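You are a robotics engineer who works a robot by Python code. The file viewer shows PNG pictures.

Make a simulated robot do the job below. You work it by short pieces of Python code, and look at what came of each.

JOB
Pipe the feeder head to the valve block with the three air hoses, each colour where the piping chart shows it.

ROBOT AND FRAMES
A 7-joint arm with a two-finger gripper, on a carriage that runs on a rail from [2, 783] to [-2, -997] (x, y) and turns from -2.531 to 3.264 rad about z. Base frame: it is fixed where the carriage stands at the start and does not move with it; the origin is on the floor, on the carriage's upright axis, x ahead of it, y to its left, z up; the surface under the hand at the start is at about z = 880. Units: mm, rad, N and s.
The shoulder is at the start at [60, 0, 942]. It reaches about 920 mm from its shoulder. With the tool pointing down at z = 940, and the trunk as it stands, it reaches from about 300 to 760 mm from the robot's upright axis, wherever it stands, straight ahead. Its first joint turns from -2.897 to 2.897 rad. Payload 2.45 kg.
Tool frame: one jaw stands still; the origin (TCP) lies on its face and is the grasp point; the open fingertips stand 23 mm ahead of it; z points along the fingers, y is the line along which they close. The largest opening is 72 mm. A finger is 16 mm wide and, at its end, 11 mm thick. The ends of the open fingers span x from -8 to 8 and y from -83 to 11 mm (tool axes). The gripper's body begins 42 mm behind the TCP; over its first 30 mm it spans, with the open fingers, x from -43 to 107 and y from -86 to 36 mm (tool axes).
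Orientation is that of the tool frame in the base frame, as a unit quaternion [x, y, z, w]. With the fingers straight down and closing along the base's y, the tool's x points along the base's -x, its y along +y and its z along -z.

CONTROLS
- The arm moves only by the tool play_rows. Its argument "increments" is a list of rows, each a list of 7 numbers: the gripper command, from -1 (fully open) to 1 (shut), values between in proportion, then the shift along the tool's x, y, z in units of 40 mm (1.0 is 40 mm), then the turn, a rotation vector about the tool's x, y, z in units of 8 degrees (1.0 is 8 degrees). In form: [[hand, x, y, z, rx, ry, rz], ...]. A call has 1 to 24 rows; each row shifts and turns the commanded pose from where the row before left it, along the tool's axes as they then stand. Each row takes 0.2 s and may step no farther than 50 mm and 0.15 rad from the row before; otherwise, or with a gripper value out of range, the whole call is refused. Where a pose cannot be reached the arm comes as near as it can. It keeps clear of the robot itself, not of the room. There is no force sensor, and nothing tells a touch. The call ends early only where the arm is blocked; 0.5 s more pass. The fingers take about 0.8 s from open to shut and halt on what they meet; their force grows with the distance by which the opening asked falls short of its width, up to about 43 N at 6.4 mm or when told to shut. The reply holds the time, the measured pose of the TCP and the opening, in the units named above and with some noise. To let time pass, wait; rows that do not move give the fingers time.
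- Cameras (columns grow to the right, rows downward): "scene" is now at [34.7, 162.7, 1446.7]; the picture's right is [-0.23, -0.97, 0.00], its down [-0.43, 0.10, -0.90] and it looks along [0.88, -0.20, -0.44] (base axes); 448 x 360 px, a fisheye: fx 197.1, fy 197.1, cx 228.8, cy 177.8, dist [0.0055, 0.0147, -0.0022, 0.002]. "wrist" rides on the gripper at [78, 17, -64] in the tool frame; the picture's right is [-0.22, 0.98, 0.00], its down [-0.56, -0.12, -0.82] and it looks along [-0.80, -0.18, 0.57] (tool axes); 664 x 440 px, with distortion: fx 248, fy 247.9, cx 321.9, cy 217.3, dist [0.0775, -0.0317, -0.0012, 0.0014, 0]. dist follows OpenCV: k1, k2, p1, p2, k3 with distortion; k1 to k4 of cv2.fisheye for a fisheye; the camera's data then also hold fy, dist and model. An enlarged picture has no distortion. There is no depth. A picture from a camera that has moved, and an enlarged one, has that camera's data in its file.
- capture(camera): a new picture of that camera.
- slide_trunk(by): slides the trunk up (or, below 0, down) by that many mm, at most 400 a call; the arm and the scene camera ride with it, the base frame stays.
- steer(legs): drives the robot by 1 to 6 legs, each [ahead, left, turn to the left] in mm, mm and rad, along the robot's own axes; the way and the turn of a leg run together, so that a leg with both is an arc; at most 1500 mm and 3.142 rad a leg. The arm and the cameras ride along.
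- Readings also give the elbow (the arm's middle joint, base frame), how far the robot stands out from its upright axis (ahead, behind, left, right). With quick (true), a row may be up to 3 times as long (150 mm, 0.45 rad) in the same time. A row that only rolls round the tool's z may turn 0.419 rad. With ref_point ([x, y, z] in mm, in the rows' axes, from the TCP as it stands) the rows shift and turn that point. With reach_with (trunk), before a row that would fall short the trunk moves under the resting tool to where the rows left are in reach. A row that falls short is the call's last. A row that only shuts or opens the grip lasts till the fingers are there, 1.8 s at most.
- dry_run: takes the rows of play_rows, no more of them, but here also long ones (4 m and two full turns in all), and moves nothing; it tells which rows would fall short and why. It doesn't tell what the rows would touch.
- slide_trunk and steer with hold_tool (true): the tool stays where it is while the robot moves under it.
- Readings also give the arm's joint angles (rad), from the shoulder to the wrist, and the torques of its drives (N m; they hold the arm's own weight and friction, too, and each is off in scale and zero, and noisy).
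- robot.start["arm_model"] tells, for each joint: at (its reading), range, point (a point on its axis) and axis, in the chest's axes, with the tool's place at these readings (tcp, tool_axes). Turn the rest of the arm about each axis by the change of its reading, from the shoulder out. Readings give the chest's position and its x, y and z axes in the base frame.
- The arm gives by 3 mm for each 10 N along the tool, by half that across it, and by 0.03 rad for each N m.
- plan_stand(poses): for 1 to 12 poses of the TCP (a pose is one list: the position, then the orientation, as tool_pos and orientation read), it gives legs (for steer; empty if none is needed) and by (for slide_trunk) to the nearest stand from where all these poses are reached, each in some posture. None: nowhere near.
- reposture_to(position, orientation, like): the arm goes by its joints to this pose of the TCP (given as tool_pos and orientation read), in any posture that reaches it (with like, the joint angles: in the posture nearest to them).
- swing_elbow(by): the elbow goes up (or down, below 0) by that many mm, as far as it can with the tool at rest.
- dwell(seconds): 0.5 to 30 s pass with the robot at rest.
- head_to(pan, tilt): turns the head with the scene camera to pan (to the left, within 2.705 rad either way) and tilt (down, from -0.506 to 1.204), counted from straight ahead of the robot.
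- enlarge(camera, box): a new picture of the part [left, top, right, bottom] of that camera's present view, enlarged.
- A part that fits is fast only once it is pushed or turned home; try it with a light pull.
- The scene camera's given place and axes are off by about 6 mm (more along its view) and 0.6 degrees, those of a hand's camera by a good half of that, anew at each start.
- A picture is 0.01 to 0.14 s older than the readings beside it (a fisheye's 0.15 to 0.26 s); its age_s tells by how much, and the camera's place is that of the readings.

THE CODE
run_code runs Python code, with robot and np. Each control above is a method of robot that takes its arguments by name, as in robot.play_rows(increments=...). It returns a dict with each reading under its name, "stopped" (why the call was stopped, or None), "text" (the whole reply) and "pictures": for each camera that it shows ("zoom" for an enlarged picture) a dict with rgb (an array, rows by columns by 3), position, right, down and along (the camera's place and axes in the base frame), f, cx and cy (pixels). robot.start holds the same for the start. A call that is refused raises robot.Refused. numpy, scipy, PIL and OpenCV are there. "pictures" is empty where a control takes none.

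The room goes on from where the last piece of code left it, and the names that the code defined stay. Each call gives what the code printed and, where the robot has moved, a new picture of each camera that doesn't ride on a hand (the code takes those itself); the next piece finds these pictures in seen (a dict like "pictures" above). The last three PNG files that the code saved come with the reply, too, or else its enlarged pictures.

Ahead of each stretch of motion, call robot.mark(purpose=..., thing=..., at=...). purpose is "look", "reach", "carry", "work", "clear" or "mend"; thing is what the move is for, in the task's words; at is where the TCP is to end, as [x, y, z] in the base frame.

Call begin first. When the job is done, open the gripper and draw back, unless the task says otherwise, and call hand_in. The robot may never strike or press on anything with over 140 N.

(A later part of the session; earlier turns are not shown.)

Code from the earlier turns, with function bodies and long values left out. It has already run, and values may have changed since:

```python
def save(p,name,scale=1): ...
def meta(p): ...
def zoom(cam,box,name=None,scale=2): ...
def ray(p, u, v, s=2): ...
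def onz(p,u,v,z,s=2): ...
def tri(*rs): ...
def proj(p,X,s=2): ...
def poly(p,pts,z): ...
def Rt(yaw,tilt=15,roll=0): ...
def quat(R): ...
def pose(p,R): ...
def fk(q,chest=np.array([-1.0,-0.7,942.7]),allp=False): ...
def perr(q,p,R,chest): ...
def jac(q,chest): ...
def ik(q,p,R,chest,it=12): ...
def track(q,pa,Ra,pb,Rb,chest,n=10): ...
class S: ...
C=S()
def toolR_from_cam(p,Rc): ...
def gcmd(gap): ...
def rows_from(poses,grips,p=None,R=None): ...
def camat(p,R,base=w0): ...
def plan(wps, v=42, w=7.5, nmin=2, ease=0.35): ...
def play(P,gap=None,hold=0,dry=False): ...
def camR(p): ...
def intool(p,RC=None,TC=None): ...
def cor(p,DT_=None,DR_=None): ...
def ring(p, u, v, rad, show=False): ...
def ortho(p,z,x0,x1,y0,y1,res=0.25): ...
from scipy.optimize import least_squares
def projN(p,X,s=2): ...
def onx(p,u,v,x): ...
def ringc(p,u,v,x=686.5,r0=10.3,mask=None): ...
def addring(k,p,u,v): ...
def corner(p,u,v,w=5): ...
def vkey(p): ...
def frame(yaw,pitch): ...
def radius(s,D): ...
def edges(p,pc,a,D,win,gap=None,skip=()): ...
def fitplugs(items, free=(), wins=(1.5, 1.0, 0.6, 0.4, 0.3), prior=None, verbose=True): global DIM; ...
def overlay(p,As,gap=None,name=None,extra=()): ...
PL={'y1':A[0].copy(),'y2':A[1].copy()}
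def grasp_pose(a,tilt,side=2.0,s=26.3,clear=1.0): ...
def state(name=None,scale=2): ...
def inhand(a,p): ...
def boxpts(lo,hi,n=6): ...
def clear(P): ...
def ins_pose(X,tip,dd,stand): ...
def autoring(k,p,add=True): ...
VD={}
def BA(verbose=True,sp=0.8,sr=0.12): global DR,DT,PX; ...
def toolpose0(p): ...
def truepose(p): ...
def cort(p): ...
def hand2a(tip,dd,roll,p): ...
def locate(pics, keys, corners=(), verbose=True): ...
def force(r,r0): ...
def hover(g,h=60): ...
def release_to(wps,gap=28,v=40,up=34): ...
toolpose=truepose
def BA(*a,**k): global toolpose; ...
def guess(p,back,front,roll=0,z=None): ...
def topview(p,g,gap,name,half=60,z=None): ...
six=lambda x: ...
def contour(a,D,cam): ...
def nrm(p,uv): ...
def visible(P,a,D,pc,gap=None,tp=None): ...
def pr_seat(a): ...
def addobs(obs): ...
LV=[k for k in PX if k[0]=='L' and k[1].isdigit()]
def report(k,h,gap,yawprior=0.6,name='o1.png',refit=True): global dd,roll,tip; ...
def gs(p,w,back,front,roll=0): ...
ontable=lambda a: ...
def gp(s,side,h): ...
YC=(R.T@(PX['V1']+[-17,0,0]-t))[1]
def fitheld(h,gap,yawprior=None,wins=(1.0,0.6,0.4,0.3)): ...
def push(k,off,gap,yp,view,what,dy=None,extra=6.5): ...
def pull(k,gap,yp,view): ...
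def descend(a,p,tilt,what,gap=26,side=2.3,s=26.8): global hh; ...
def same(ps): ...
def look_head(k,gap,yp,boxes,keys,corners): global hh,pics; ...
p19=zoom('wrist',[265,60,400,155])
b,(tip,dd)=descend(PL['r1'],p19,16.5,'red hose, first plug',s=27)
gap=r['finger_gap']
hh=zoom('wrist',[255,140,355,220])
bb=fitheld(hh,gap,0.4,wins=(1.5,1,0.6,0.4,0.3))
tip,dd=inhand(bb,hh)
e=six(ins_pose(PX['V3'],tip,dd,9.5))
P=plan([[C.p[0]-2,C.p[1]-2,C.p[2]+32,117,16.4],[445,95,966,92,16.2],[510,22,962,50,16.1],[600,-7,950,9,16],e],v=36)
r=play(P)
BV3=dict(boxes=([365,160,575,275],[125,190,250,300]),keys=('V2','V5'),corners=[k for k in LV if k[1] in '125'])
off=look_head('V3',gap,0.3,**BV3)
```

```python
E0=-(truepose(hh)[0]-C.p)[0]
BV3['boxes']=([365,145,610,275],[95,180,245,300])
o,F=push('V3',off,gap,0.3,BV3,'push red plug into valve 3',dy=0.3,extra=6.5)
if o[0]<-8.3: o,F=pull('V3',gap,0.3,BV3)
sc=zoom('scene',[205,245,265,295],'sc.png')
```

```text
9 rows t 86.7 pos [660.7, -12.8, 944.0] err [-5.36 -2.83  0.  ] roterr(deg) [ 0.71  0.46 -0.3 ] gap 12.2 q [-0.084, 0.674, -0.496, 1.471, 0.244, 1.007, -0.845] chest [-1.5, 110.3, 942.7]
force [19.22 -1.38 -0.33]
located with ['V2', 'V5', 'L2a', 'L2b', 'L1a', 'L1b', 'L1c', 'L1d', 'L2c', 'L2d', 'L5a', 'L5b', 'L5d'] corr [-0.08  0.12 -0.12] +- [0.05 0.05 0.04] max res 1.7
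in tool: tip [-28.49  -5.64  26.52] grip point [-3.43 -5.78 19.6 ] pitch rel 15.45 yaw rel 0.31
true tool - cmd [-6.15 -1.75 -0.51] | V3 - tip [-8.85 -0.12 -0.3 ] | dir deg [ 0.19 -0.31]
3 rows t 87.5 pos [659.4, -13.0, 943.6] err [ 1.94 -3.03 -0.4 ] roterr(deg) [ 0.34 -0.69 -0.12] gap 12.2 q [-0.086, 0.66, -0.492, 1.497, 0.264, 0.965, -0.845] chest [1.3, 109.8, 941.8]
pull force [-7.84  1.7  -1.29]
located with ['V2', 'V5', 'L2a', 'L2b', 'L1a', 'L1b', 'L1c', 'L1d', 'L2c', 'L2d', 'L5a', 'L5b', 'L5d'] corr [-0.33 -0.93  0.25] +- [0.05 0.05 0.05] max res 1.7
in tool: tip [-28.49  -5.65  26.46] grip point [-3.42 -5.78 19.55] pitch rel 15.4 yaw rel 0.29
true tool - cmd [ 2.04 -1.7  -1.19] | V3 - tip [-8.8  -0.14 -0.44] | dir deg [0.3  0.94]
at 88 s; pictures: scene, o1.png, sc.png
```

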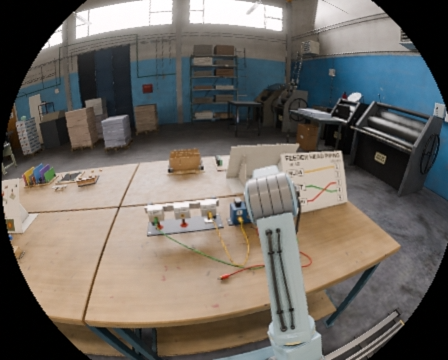

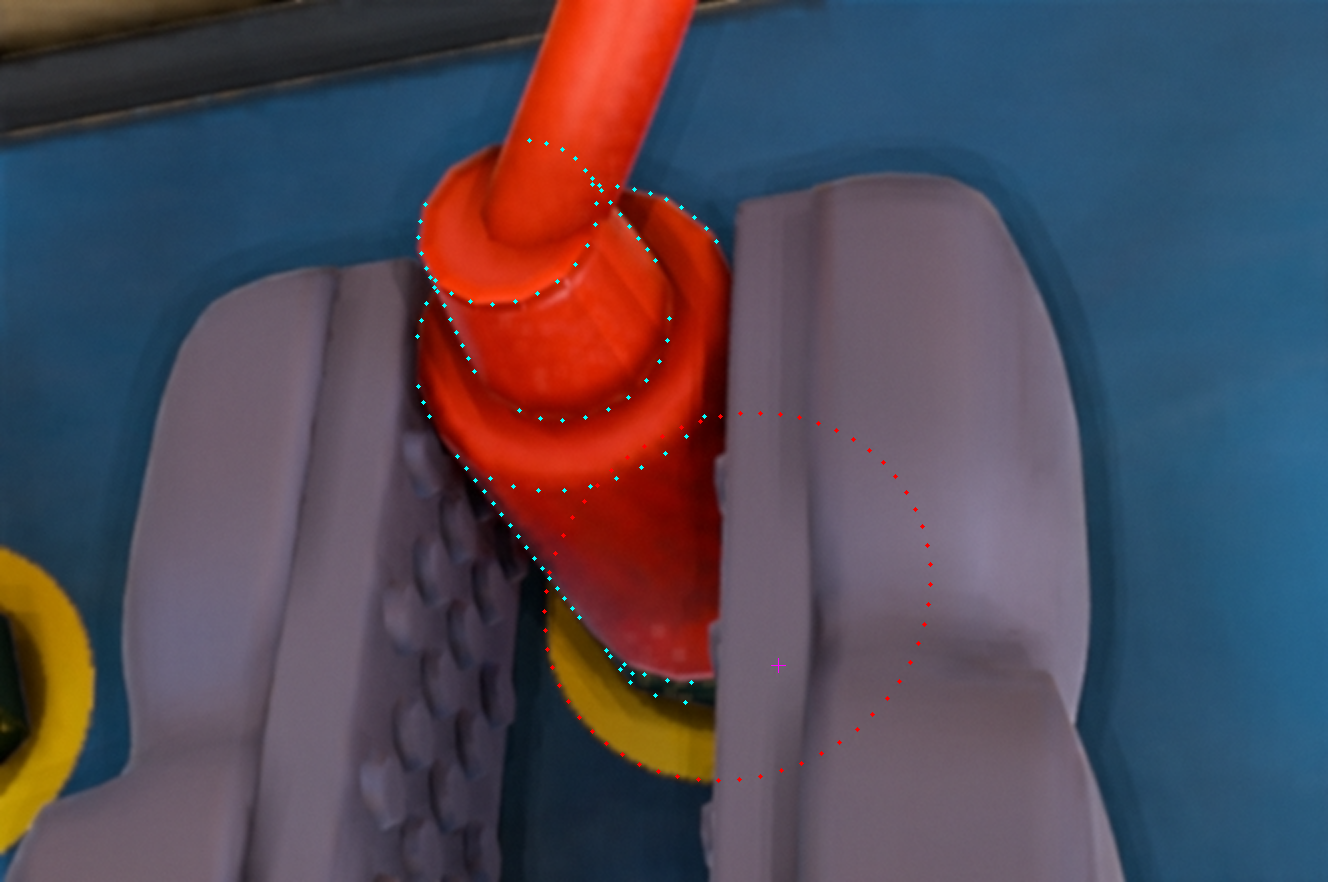

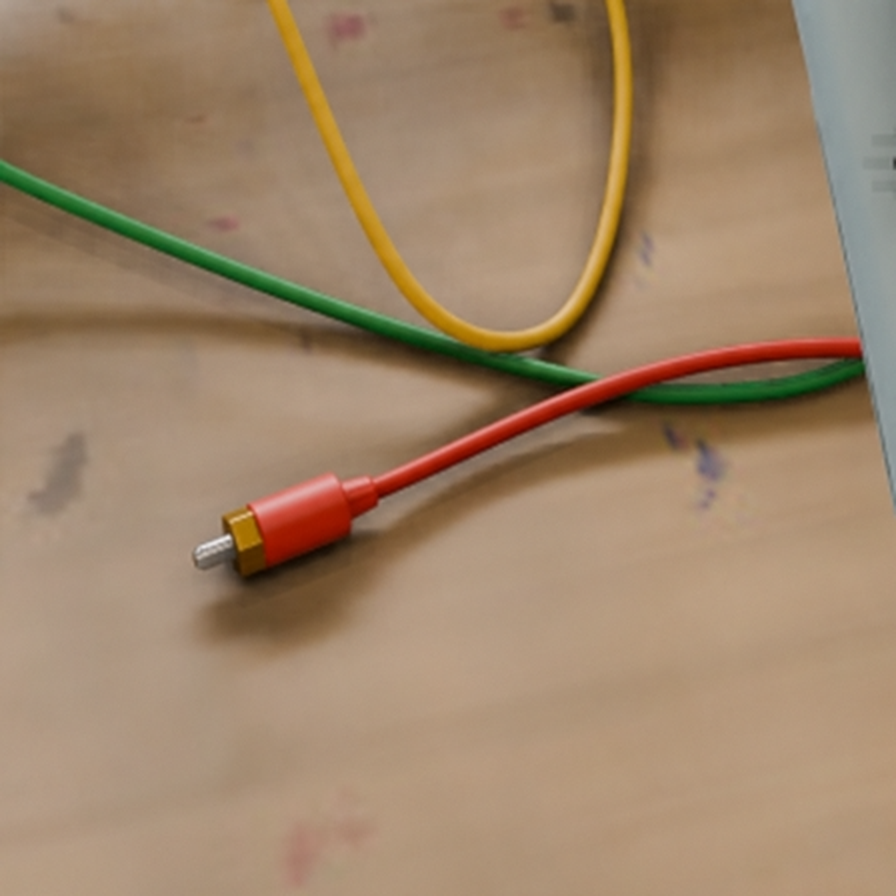

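```python
T_=onz(sc,194,559,887)+[-3.2,-1.3,0]; B_=onz(sc,377,489,887)+[-3.2,-1.3,0]
a=np.r_[T_,np.degrees(np.arctan2(*(T_-B_)[[1,0]])),0,0]; print(a)
g=six(grasp_pose(a,15)); H=hover(g,60); H[:3]+=[-1.2,1.5,1.5]
P=release_to([[545,70,990,48,15.3],H]); gaps=[20]*5+[26]*(len(P)-5); print(clear(P),play(P,gap=gaps,dry=True),len(P))
robot.mark(purpose='clear',thing='red plug in valve 3',at=[float(x) for x in P[4][:3]])
r=play(P[:2],gap=20)
robot.mark(purpose='reach',thing='red hose, second plug',at=[float(x) for x in g[:3]])
r=play(P[2:],gap=gaps[2:])
w21=state('w21.png'); p21=zoom('wrist',[255,60,365,145]); same([w21,p21])
a=fitplugs([[a,[p21],26]],wins=(3,2.5,2,1.5,1,0.6,0.4,0.3))[0]; overlay(p21,[a],26,'o1.png'); print('centre z',a[2]-25*np.sin(np.radians(a[4])))
sc=zoom('scene',[150,200,350,320],'sc.png')
```

```text
[419.51 220.18 887.    99.58   0.     0.  ]
{'valve': 29, 'coils': 13, 'head': 100, 'chart': 80, 'table': 75} ('every row is in reach', 19) 19
2 rows t 88.5 pos [659.1, -11.4, 943.6] err [ 0.64 -3.23 -0.4 ] roterr(deg) [ 0.36 -0.11 -0.23] gap 20.1 q [-0.089, 0.66, -0.494, 1.497, 0.257, 0.974, -0.843] chest [1.0, 109.8, 941.8]
17 rows t 92.3 pos [418.2, 172.5, 962.1] err [ 0.99 -1.61 -2.64] roterr(deg) [ 0.1  -0.19 -0.03] gap 25.7 q [-0.023, 0.168, 0.023, 2.169, 0.073, 1.007, -2.192] chest [1.0, 109.9, 941.8]
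cam-derived pos [417.74 173.57 961.7 ] minus cmd [ 0.53 -0.54 -3.04] rot [ 0.02 -0.31 -0.02]
[418.91 219.12 887.08 100.61   1.12 -20.46] +- [0.04 0.19 0.15 0.09 0.17 0.66] [154]
median res 0.59
centre z 886.5941449772267
at 92 s; pictures: scene, w21.png, o1.png, sc.png
```

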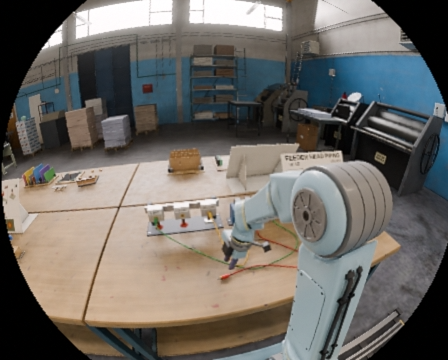

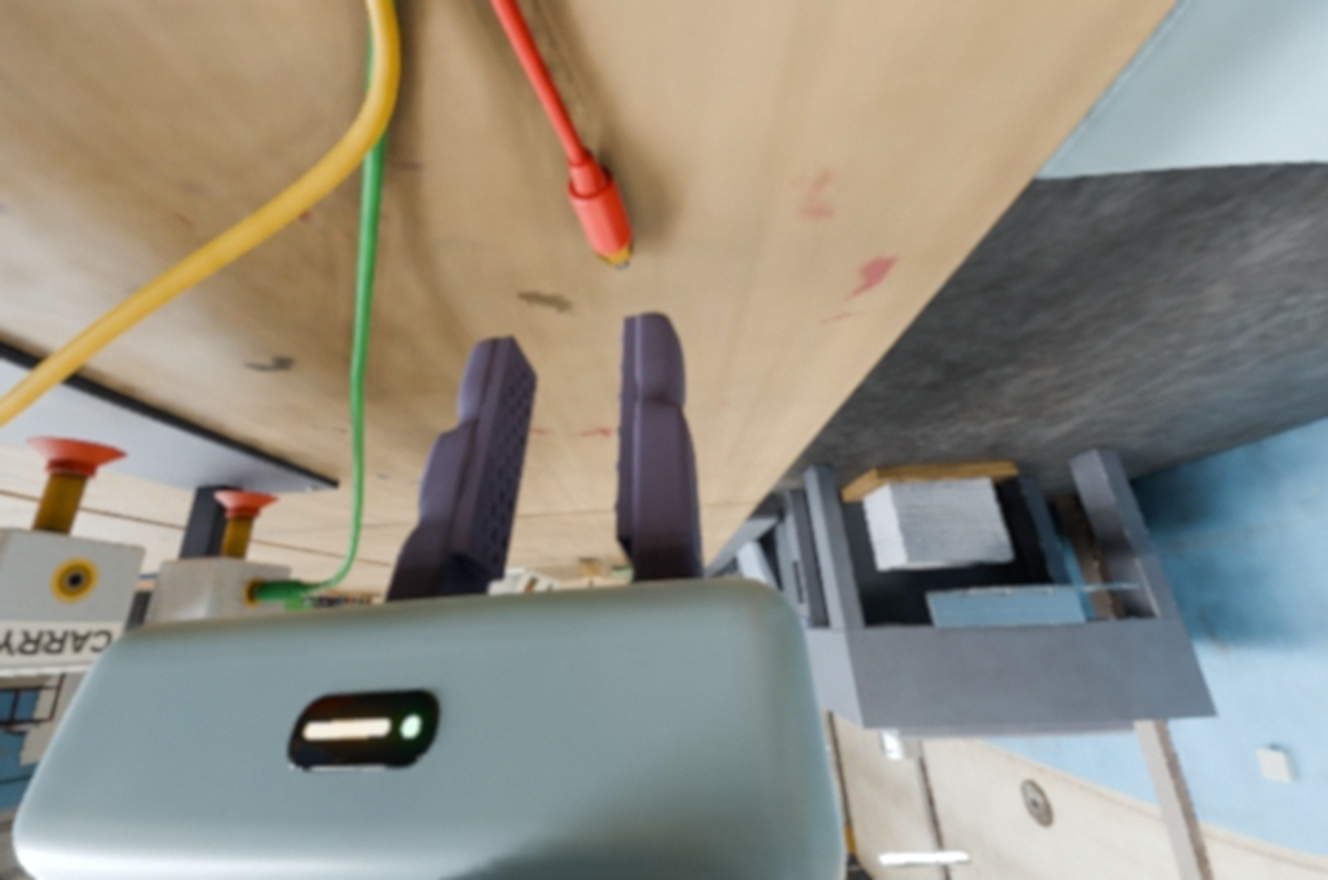

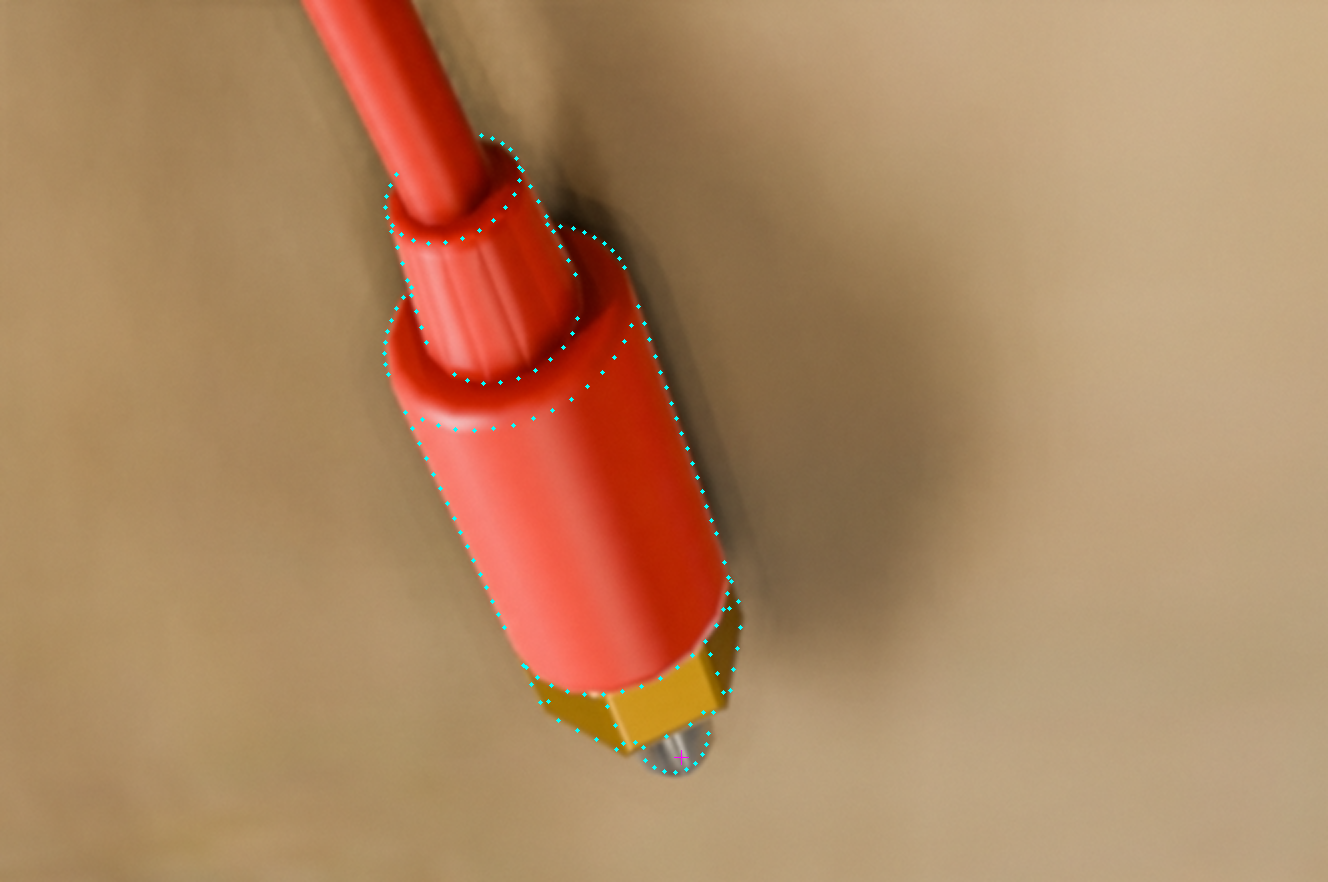

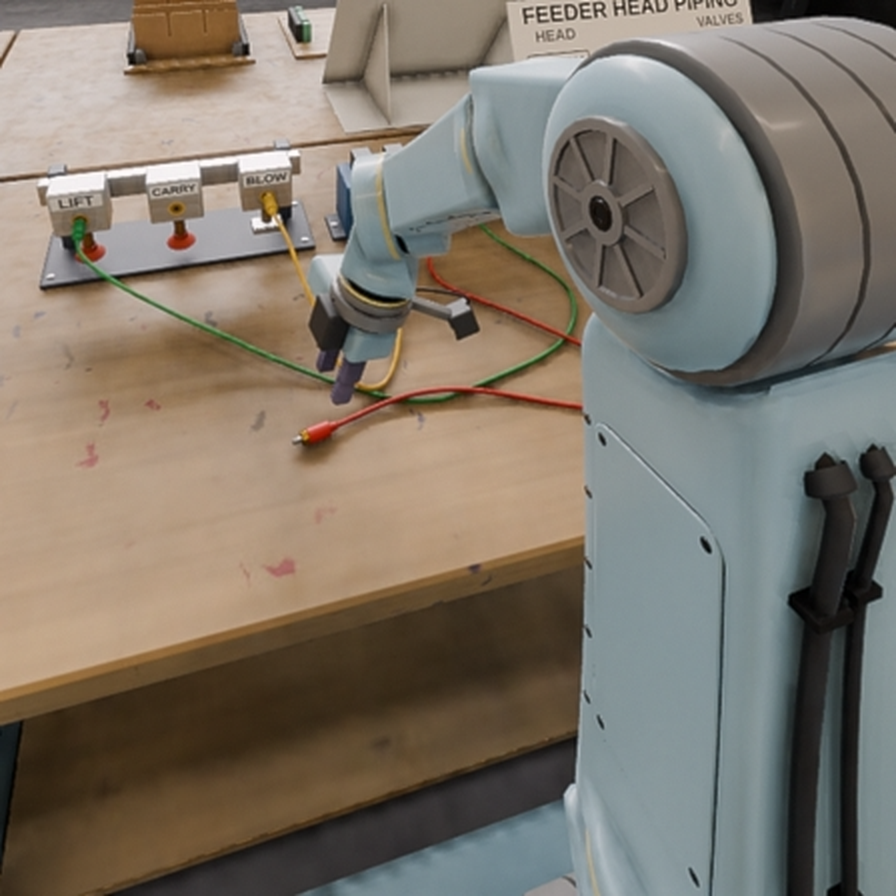

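```python
ZT=881.0
b,(tip,dd)=descend(a,p21,14.5,'red hose, second plug',s=25.5,side=2.6)
ZT=880.0
```

```text
6 rows t 94.0 pos [416.0, 184.6, 905.6] err [ 1.33 -3.15 -0.57] roterr(deg) [ 0.1  -0.07 -0.32] gap 25.7 q [-0.082, 0.272, -0.002, 2.25, 0.199, 0.798, -2.203] chest [1.1, 109.9, 941.9]
[418.72 218.62 886.56 100.53   0.07 -21.5 ] +- [0.08 0.22 0.1  0.11 0.15 0.66] [120]
median res 0.33
in tool: tip [-26.91  -9.37  24.75] grip point [-1.73 -9.45 18.26] pitch rel 14.46 yaw rel 0.19
at 94 s; pictures: scene, o1.png
```

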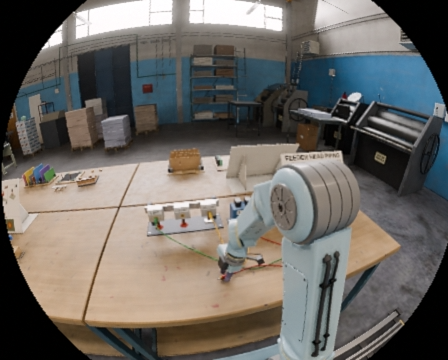

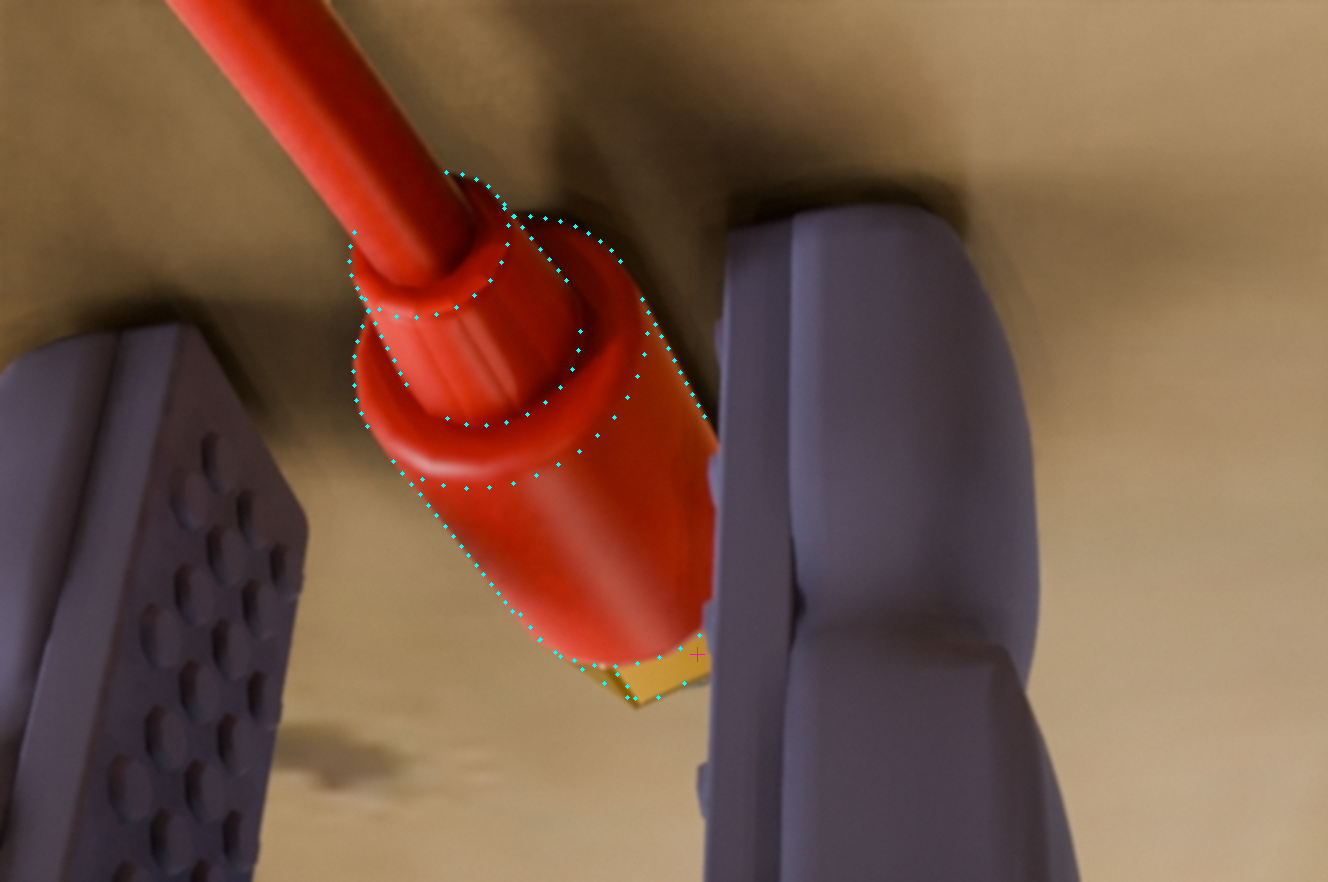

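```python
roll=b[5]; tip[1]=-5.7
r=play(np.array([np.r_[C.p,C.yt]]),gap=0); gap=r['finger_gap']
hh=zoom('wrist',[255,140,355,220]); bb=fitheld(hh,gap,0.4,wins=(1.5,1,0.6,0.4,0.3)); tip,dd=inhand(bb,hh); roll=bb[5]; overlay(hh,[bb],gap,'o2.png')
assert 11<gap<14
e=six(ins_pose(PX['CARRY'],tip,dd,9.8)); e[:3]+=[0,1.6,0.5]; print(e)
P=plan([[C.p[0],C.p[1]+10,C.p[2]+34,98,14.5],[465,285,985,60,14.4],[580,320,993,12,14.3],e],v=36); print(clear(P),clear([six(ins_pose(PX['CARRY'],tip,dd,-10))]),play(np.vstack([P,e+[26,0,0,0,0,0]]),dry=True))
robot.mark(purpose='carry',thing='red hose plug to CARRY',at=[float(x) for x in ins_pose(PX['CARRY'],tip,dd,-9)[:3]])
r=play(P); rfree=r
w22=state('w22.png'); sc=zoom('scene',[150,200,350,320],'sc.png')
```

```text
1 rows t 94.7 pos [415.9, 184.6, 905.6] err [ 1.23 -3.15 -0.57] roterr(deg) [ 0.1  -0.07 -0.32] gap 12.1 q [-0.082, 0.272, -0.002, 2.25, 0.199, 0.798, -2.203] chest [1.1, 109.9, 941.9]
in tool: tip [-27.34  -5.26  24.11] grip point [-2.01 -5.75 18.26] pitch rel 13.02 yaw rel 1.09
[643.63 319.62 989.75  -1.09  13.02   0.  ]
{'valve': 154, 'coils': 158, 'head': 29, 'chart': 336, 'table': 47} {'valve': 151, 'coils': 154, 'head': 24, 'chart': 406, 'table': 126} ('every row is in reach', 18)
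17 rows t 98.6 pos [644.2, 314.8, 990.5] err [ 0.57 -4.82  0.75] roterr(deg) [ 0.48 -0.54 -0.13] gap 12.1 q [-0.597, 0.641, -0.403, 1.337, -0.11, 1.152, -0.094] chest [1.1, 109.8, 941.6]
cam-derived pos [644.69 317.07 990.48] minus cmd [ 1.06 -2.55  0.73] rot [ 0.38 -0.44 -0.07]
at 99 s; pictures: scene, o2.png, w22.png, sc.png
```

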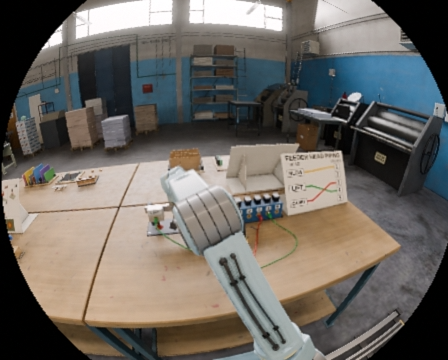

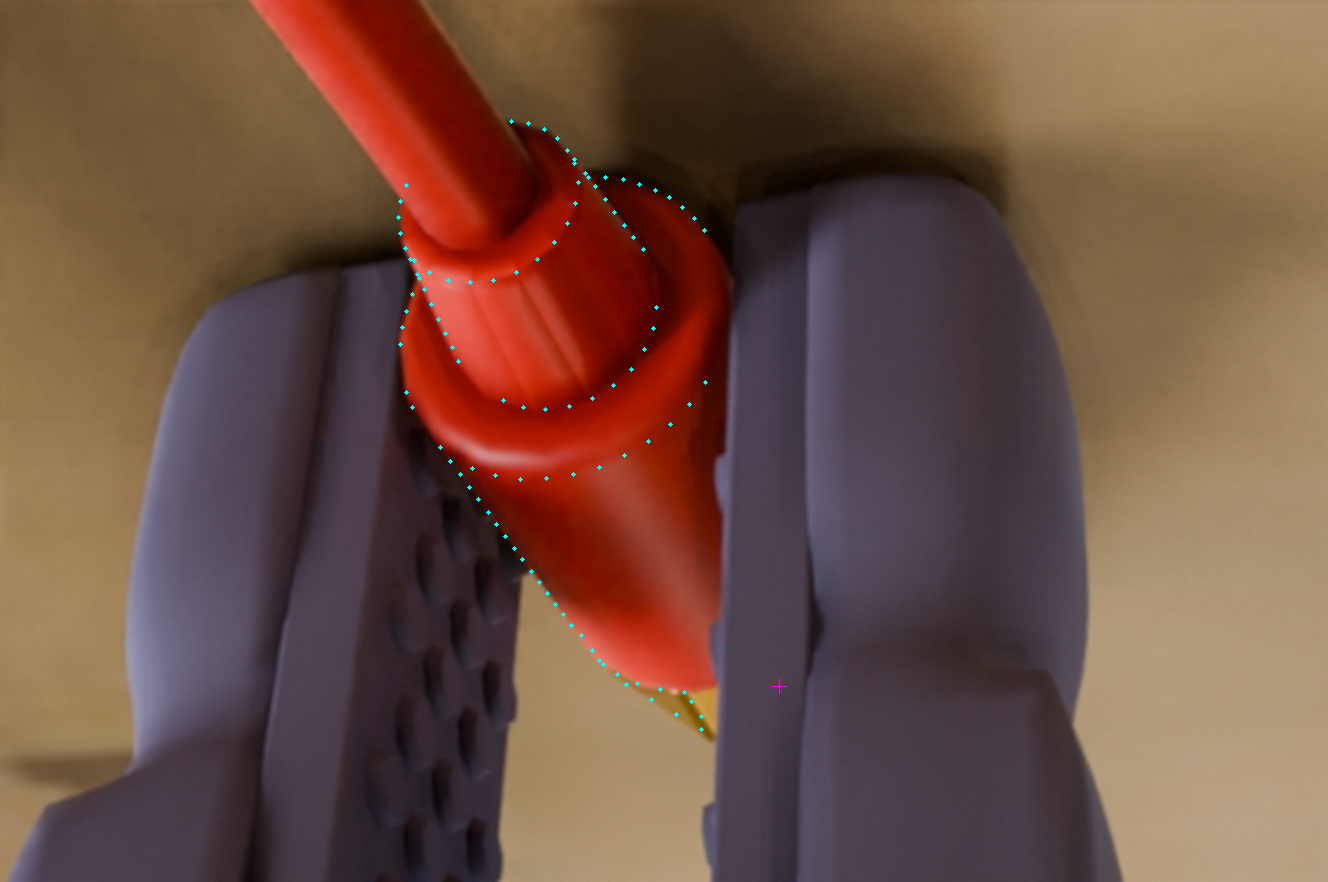

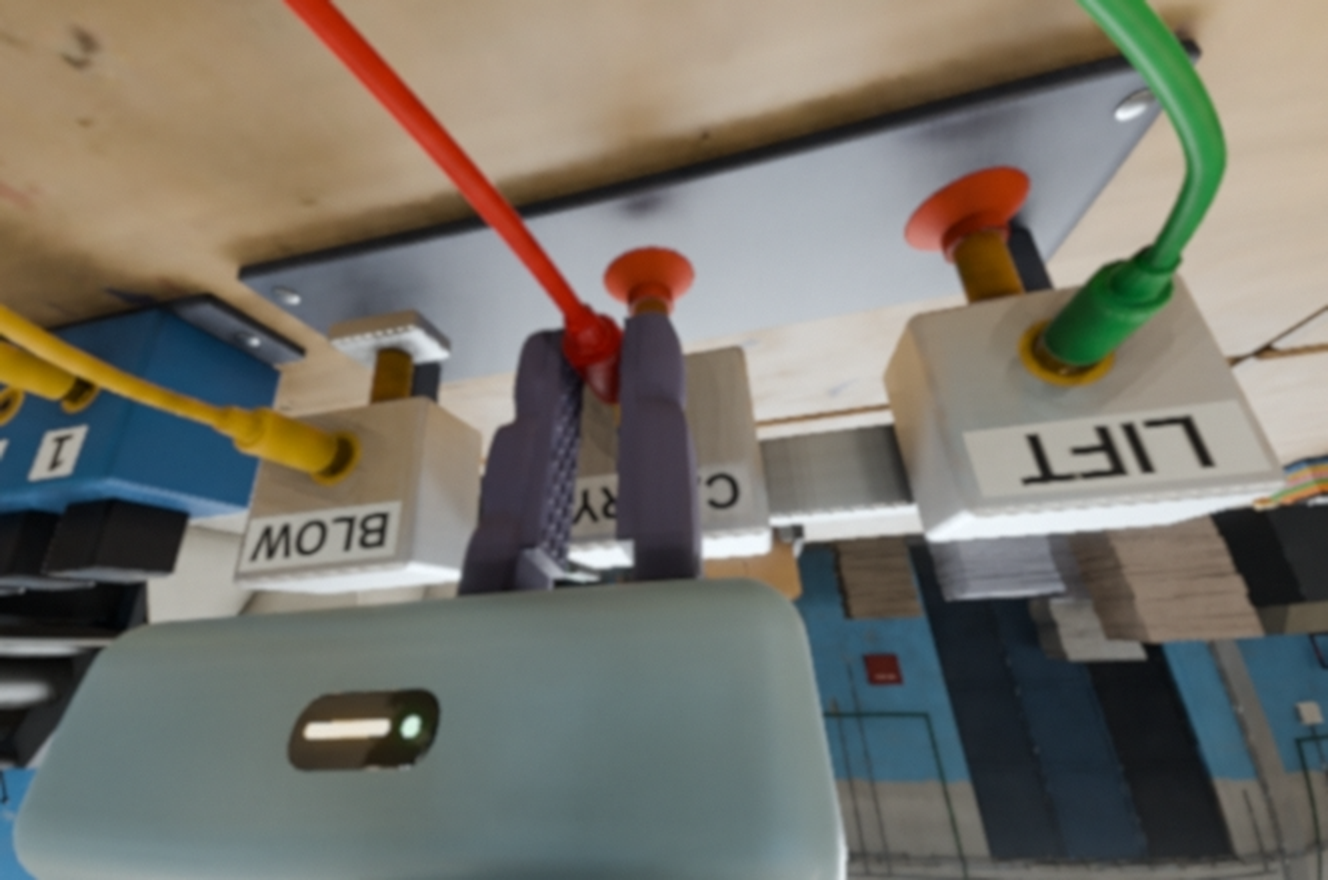

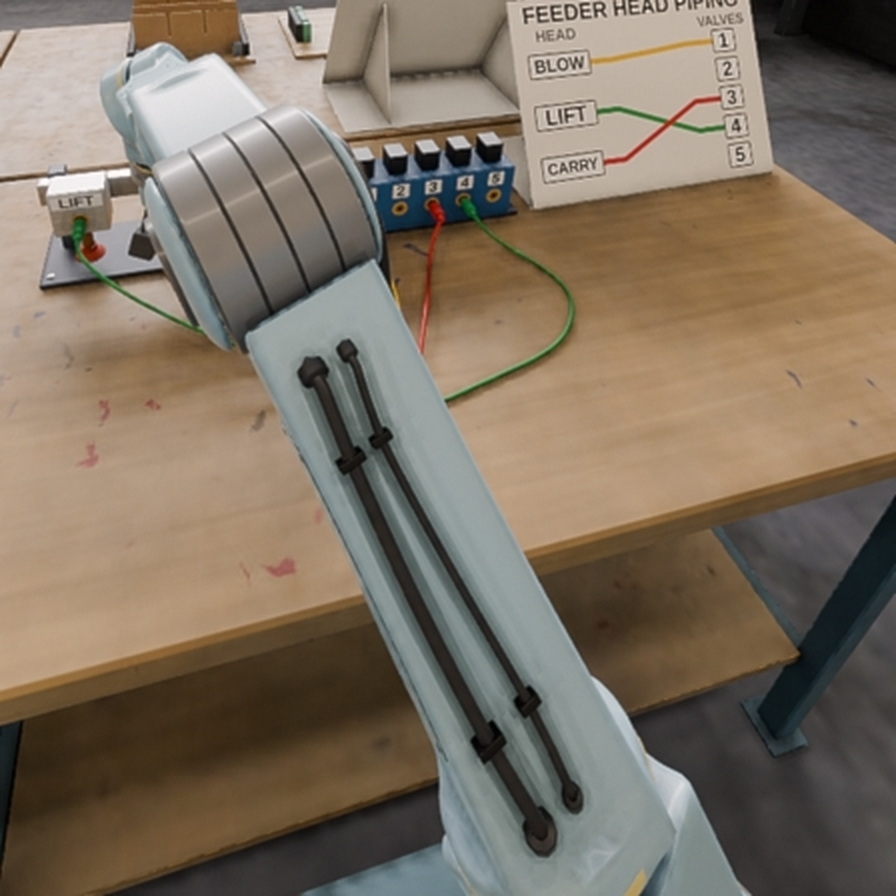

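```python
def locate2(pics,corners):
    key=vkey(pics[0]); VD[key]=np.zeros(6)
    for thr,w_ in((26,10),(10,5),(5,5)):
        obs=[]
        for p in pics:
            h,w=p['rgb'].shape[:2]
            for k in corners:
                uv=projN(cort(p),PX[k])
                if uv.min()<26 or uv[0]>2*w-26 or uv[1]>2*h-26: continue
                q=np.array(corner(p,*uv,w=w_)[1:])
                if 1e-2<np.linalg.norm(q-uv)<thr: obs.append((k,p,q,0.0006))
        def res(x):
            VD[key]=x; return np.concatenate([(projN(cort(p),PX[k])-q)/2/p['f']/sg for k,p,q,sg in obs]+[x[:3]/1.0,x[3:]/100/np.radians(0.1)])
        f=least_squares(res,VD[key].copy(),loss='soft_l1',f_scale=1.5); VD[key]=f.x
    sd=np.sqrt(np.diag(np.linalg.inv(f.jac.T@f.jac))); print('located with',[o[0] for o in obs],'corr',f.x[:3],'+-',sd[:3],'max res',np.abs(f.fun[:-6]).max().round(1))
_look=look_head
def look_head(k,gap,yp,boxes,keys,corners):
    global hh,pics
    hh=zoom('wrist',[255,140,355,220]); pics=[zoom('wrist',list(b_)) for b_ in boxes]; same([hh]+pics)
    locate2(pics,corners); return report(k,hh,gap,yp)
BC=dict(boxes=([0,190,220,305],[330,185,664,290]),keys=(),corners=['HBa','HBb','HBc','HBd','HLa','HLb','HLc','HLd','HCb','HCc','L1a','L1b','L1c','L1d'])
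off=look_head('CARRY',gap,0.4,**BC)
```

```text
located with ['HBb', 'HBc', 'L1a', 'L1b', 'L1c', 'L1d', 'HLa', 'HLb', 'HLc', 'HLd', 'HCc'] corr [-0.78 -1.47 -0.32] +- [0.05 0.06 0.07] max res 3.5
in tool: tip [-28.19  -5.89  25.44] grip point [-2.89 -6.23 19.46] pitch rel 13.32 yaw rel 0.75
true tool - cmd [ 0.27 -4.02  0.41] | CARRY - tip [ 8.26  3.   -0.05] | dir deg [-0.42  0.19]
at 99 s; pictures: o1.png
```

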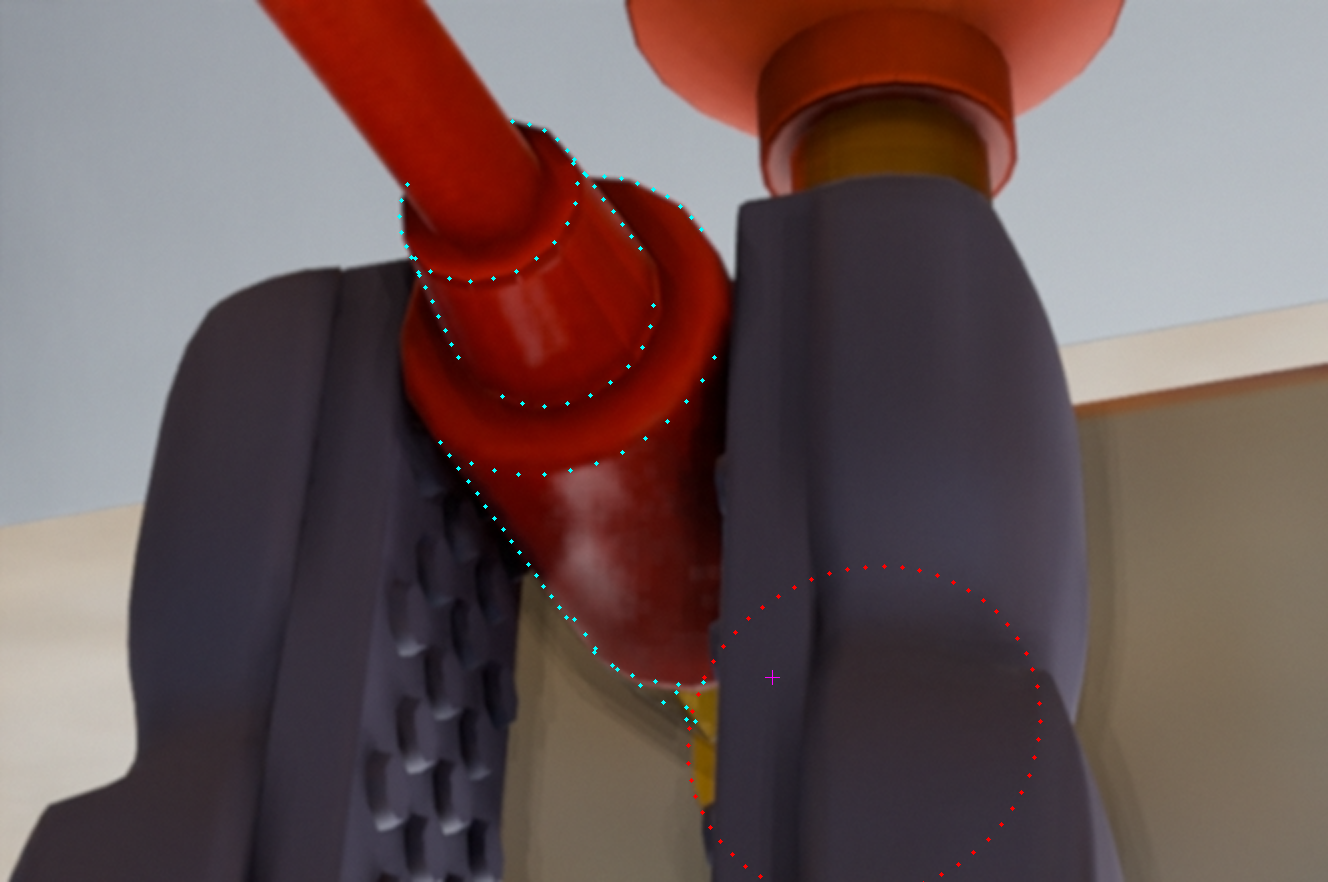

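```python
def fitheld(h,gap,yawprior=None,wins=(1.0,0.6,0.4,0.3)):
    t0,R0=toolpose(h)
    def pr(a):
        d=R0.T@frame(a[3],a[4])[0]; c=R0.T@(a[:3]-t0); s=np.clip(c[0]/d[0],16,34); y=(c-d*s)[1]
        return np.r_[[(y-(YC-0.05-(gap-12.3)/2))/0.12]*12, [] if yawprior is None else [(np.degrees(d[1])-yawprior)/0.3]*4]
    return fitplugs([[hand2a(tip,dd,roll,h),[h],gap]],wins=wins,prior=pr,verbose=False)[0]
off=report('CARRY',hh,gap,0.4)
E0=-(truepose(hh)[0]-C.p)[0]
cur=np.r_[C.p,C.yt]; robot.mark(purpose='work',thing='push red plug into CARRY',at=[float(x) for x in cur[:3]+[off[0]+9,off[1],off[2]]])
r=play(np.array([cur+[f*(off[0]-1.8),min(1,1.8*f)*(off[1]-0.3),min(1,1.8*f)*off[2],0,0,0] for f in (0.35,0.8,1)]))
off=look_head('CARRY',gap,0.4,**BC)
```

```text
in tool: tip [-27.26  -5.32  24.5 ] grip point [-1.97 -5.77 18.46] pitch rel 13.45 yaw rel 0.99
true tool - cmd [ 0.27 -4.02  0.41] | CARRY - tip [ 9.38  2.42 -0.75] | dir deg [-0.17  0.06]
3 rows t 99.4 pos [650.8, 317.9, 988.6] err [-0.41 -3.84 -0.4 ] roterr(deg) [ 0.34 -0.31  0.09] gap 12.1 q [-0.59, 0.658, -0.4, 1.307, -0.112, 1.168, -0.099] chest [1.2, 109.9, 941.6]
located with ['HBb', 'HBc', 'L1a', 'L1b', 'L1c', 'HLa', 'HLb', 'HLc', 'HLd'] corr [-1.02 -1.45  0.95] +- [0.05 0.08 0.07] max res 1.5
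in tool: tip [-27.43  -5.22  24.17] grip point [-2.09 -5.74 18.37] pitch rel 12.9 yaw rel 1.16
true tool - cmd [-1.22 -3.69 -0.09] | CARRY - tip [ 3.21 -0.15  0.17] | dir deg [0.05 0.55]
at 99 s; pictures: scene, o1.png
```

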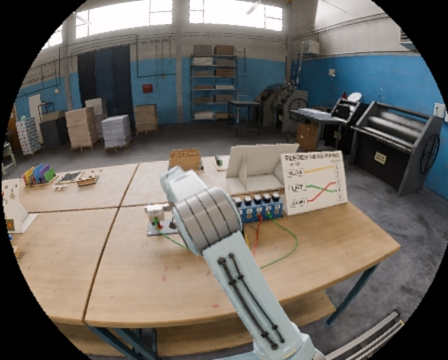

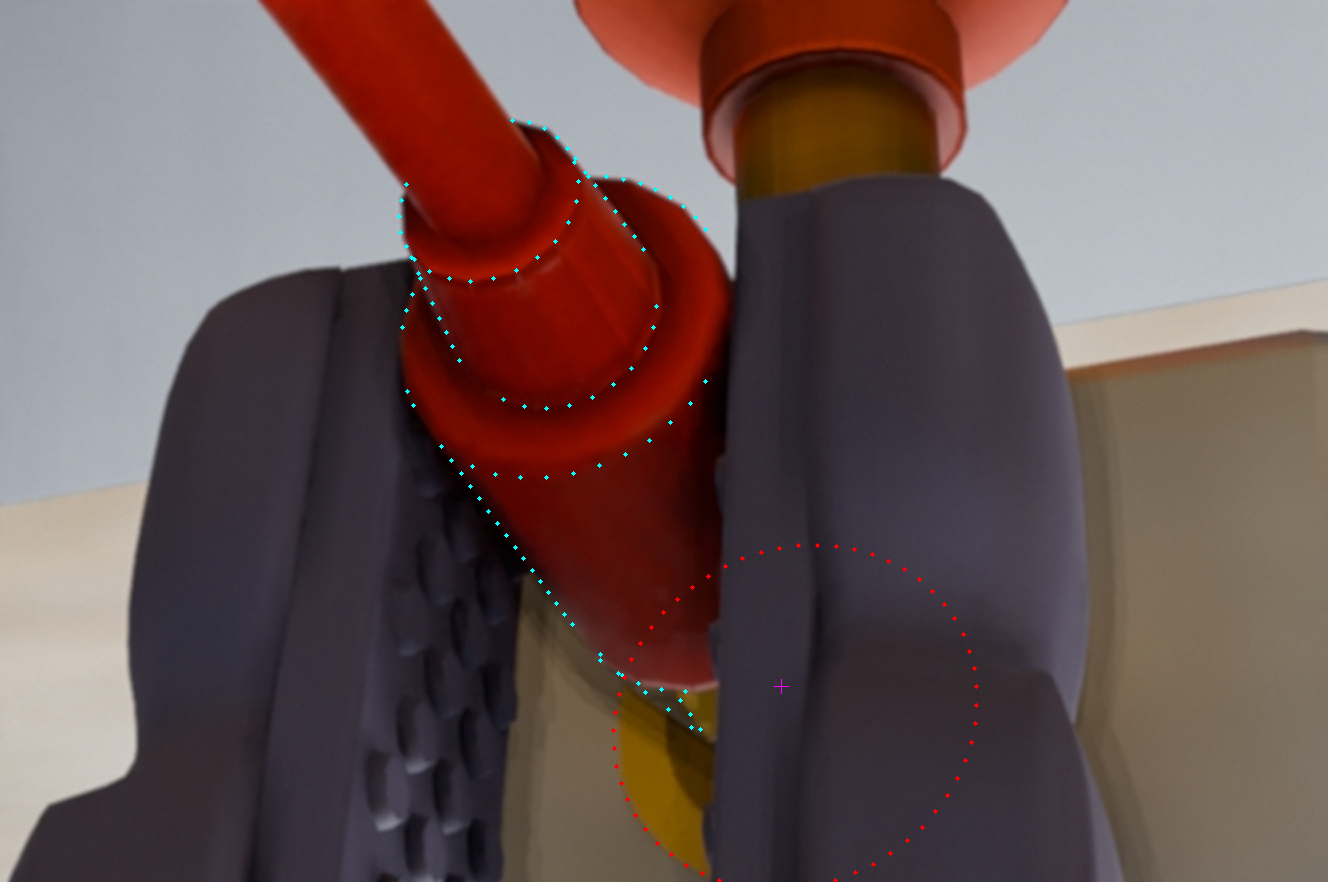

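```python
E0=0.4
cur=np.r_[C.p,C.yt]; s0=off[0]-0.8
r=play(np.array([cur+[x,0.15,0.25,0,0,0] for x in (1.5,s0+2.5,s0+6,s0+9.5,s0+13,s0+15.8)]),hold=1); print('force',force(r,rfree))
BC['boxes']=([0,185,220,305],[330,180,664,290])
o=look_head('CARRY',gap,0.4,**BC)
if o[0]<-8.3: o,F=pull('CARRY',gap,0.4,BC)
```

```text
7 rows t 100.9 pos [663.2, 318.7, 991.4] err [-6.22 -3.19  2.15] roterr(deg) [ 0.19  0.39 -0.51] gap 12.1 q [-0.564, 0.703, -0.393, 1.22, -0.127, 1.237, -0.119] chest [-1.2, 110.0, 941.1]
force [18.02  3.61  1.53]
located with ['HBb', 'HBc', 'L1b', 'L1c', 'HLa', 'HLb', 'HLd', 'HCb'] corr [-1.54 -0.63  0.62] +- [0.05 0.06 0.06] max res 7.2
in tool: tip [-27.29  -5.54  24.07] grip point [-1.95 -5.77 18.26] pitch rel 12.9 yaw rel 0.52
true tool - cmd [-6.58 -3.18  0.28] | CARRY - tip [-9.18 -0.18 -0.1 ] | dir deg [-1.07 -0.23]
3 rows t 101.8 pos [662.9, 318.5, 991.0] err [ 1.86 -3.39  1.75] roterr(deg) [ 0.25 -0.31 -0.15] gap 12.1 q [-0.569, 0.691, -0.393, 1.244, -0.12, 1.208, -0.113] chest [-0.1, 111.2, 942.7]
pull force [-6.46 -0.69  4.36]
located with ['HBa', 'HLb', 'HCb'] corr [0.71 0.04 0.9 ] +- [0.06 0.08 0.08] max res 3.4
in tool: tip [-27.34  -5.53  24.09] grip point [-1.99 -5.77 18.31] pitch rel 12.85 yaw rel 0.51
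true tool - cmd [ 2.9  -3.51 -0.89] | CARRY - tip [-10.54   0.14   0.7 ] | dir deg [-0.91  0.45]
at 102 s; pictures: scene, o1.png
```

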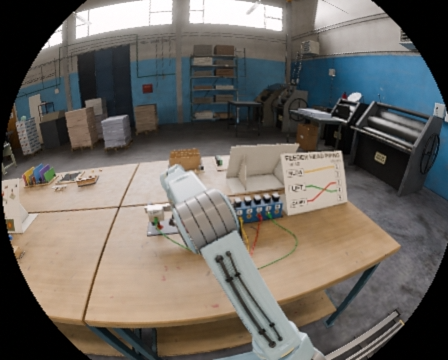

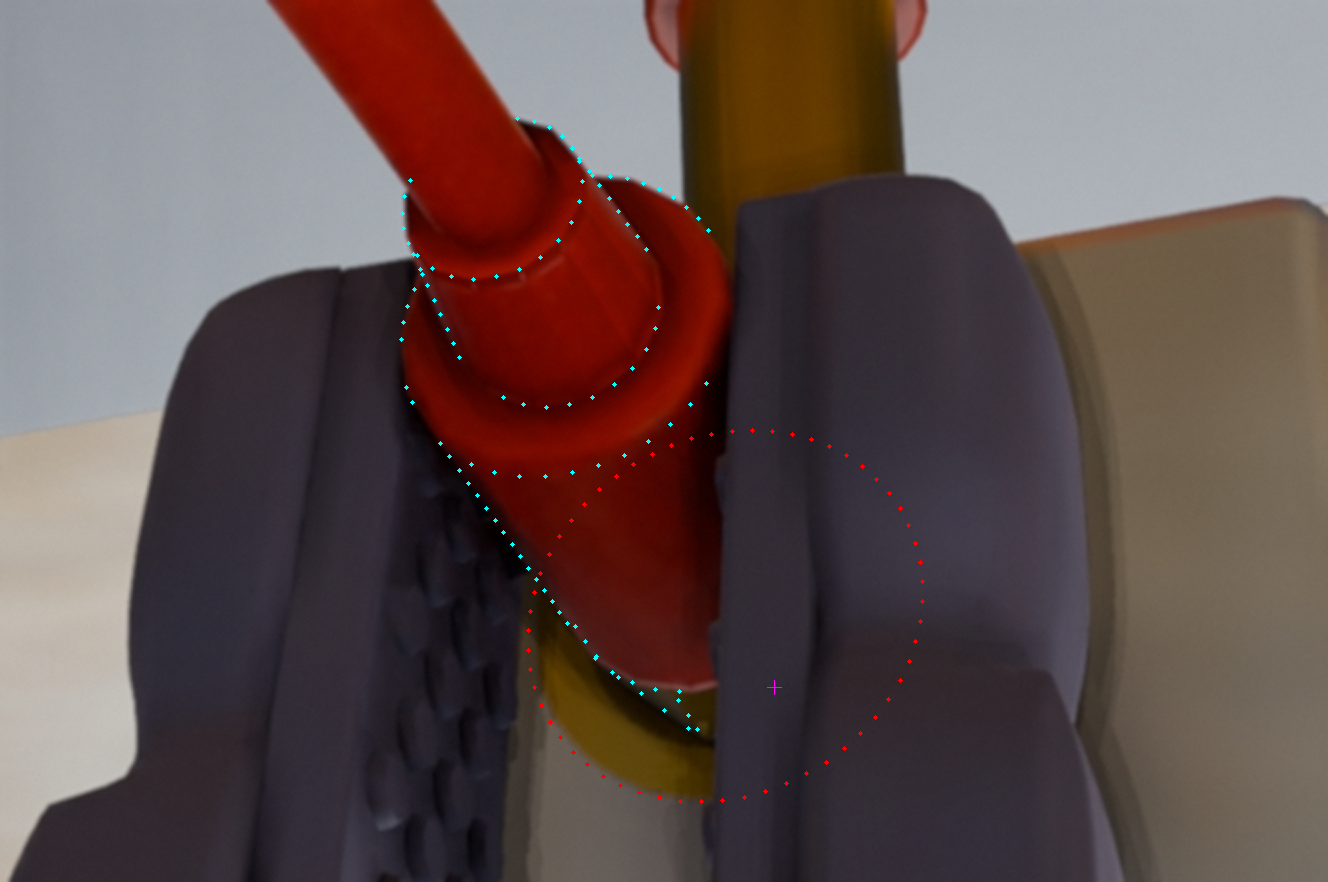

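```python
P=release_to([[520,270,1120,0,10]],v=38); gaps=[26]*5+[72]*(len(P)-5); print(clear(P),play(P,gap=gaps,dry=True),len(P))
robot.mark(purpose='clear',thing='red plug in CARRY',at=[520.,270.,1120.])
r=play(P,gap=gaps)
w23=state('w23.png'); sc=zoom('scene',[135,180,335,300],'sc.png')
```

```text
{'valve': 155, 'coils': 158, 'head': 24, 'chart': 382, 'table': 126} ('every row is in reach', 11) 11
11 rows t 104.5 pos [521.0, 267.1, 1121.9] err [ 1.  -2.9  1.9] roterr(deg) [ 0.36 -0.1  -0.2 ] gap 71.3 q [-0.682, 0.25, -0.428, 1.545, -0.339, 1.417, -0.147] chest [-0.5, 111.2, 942.7]
cam-derived pos [ 520.15  268.48 1119.51] minus cmd [ 0.15 -1.52 -0.49] rot [ 0.47  0.04 -0.15]
at 104 s; pictures: scene, w23.png, sc.png
```

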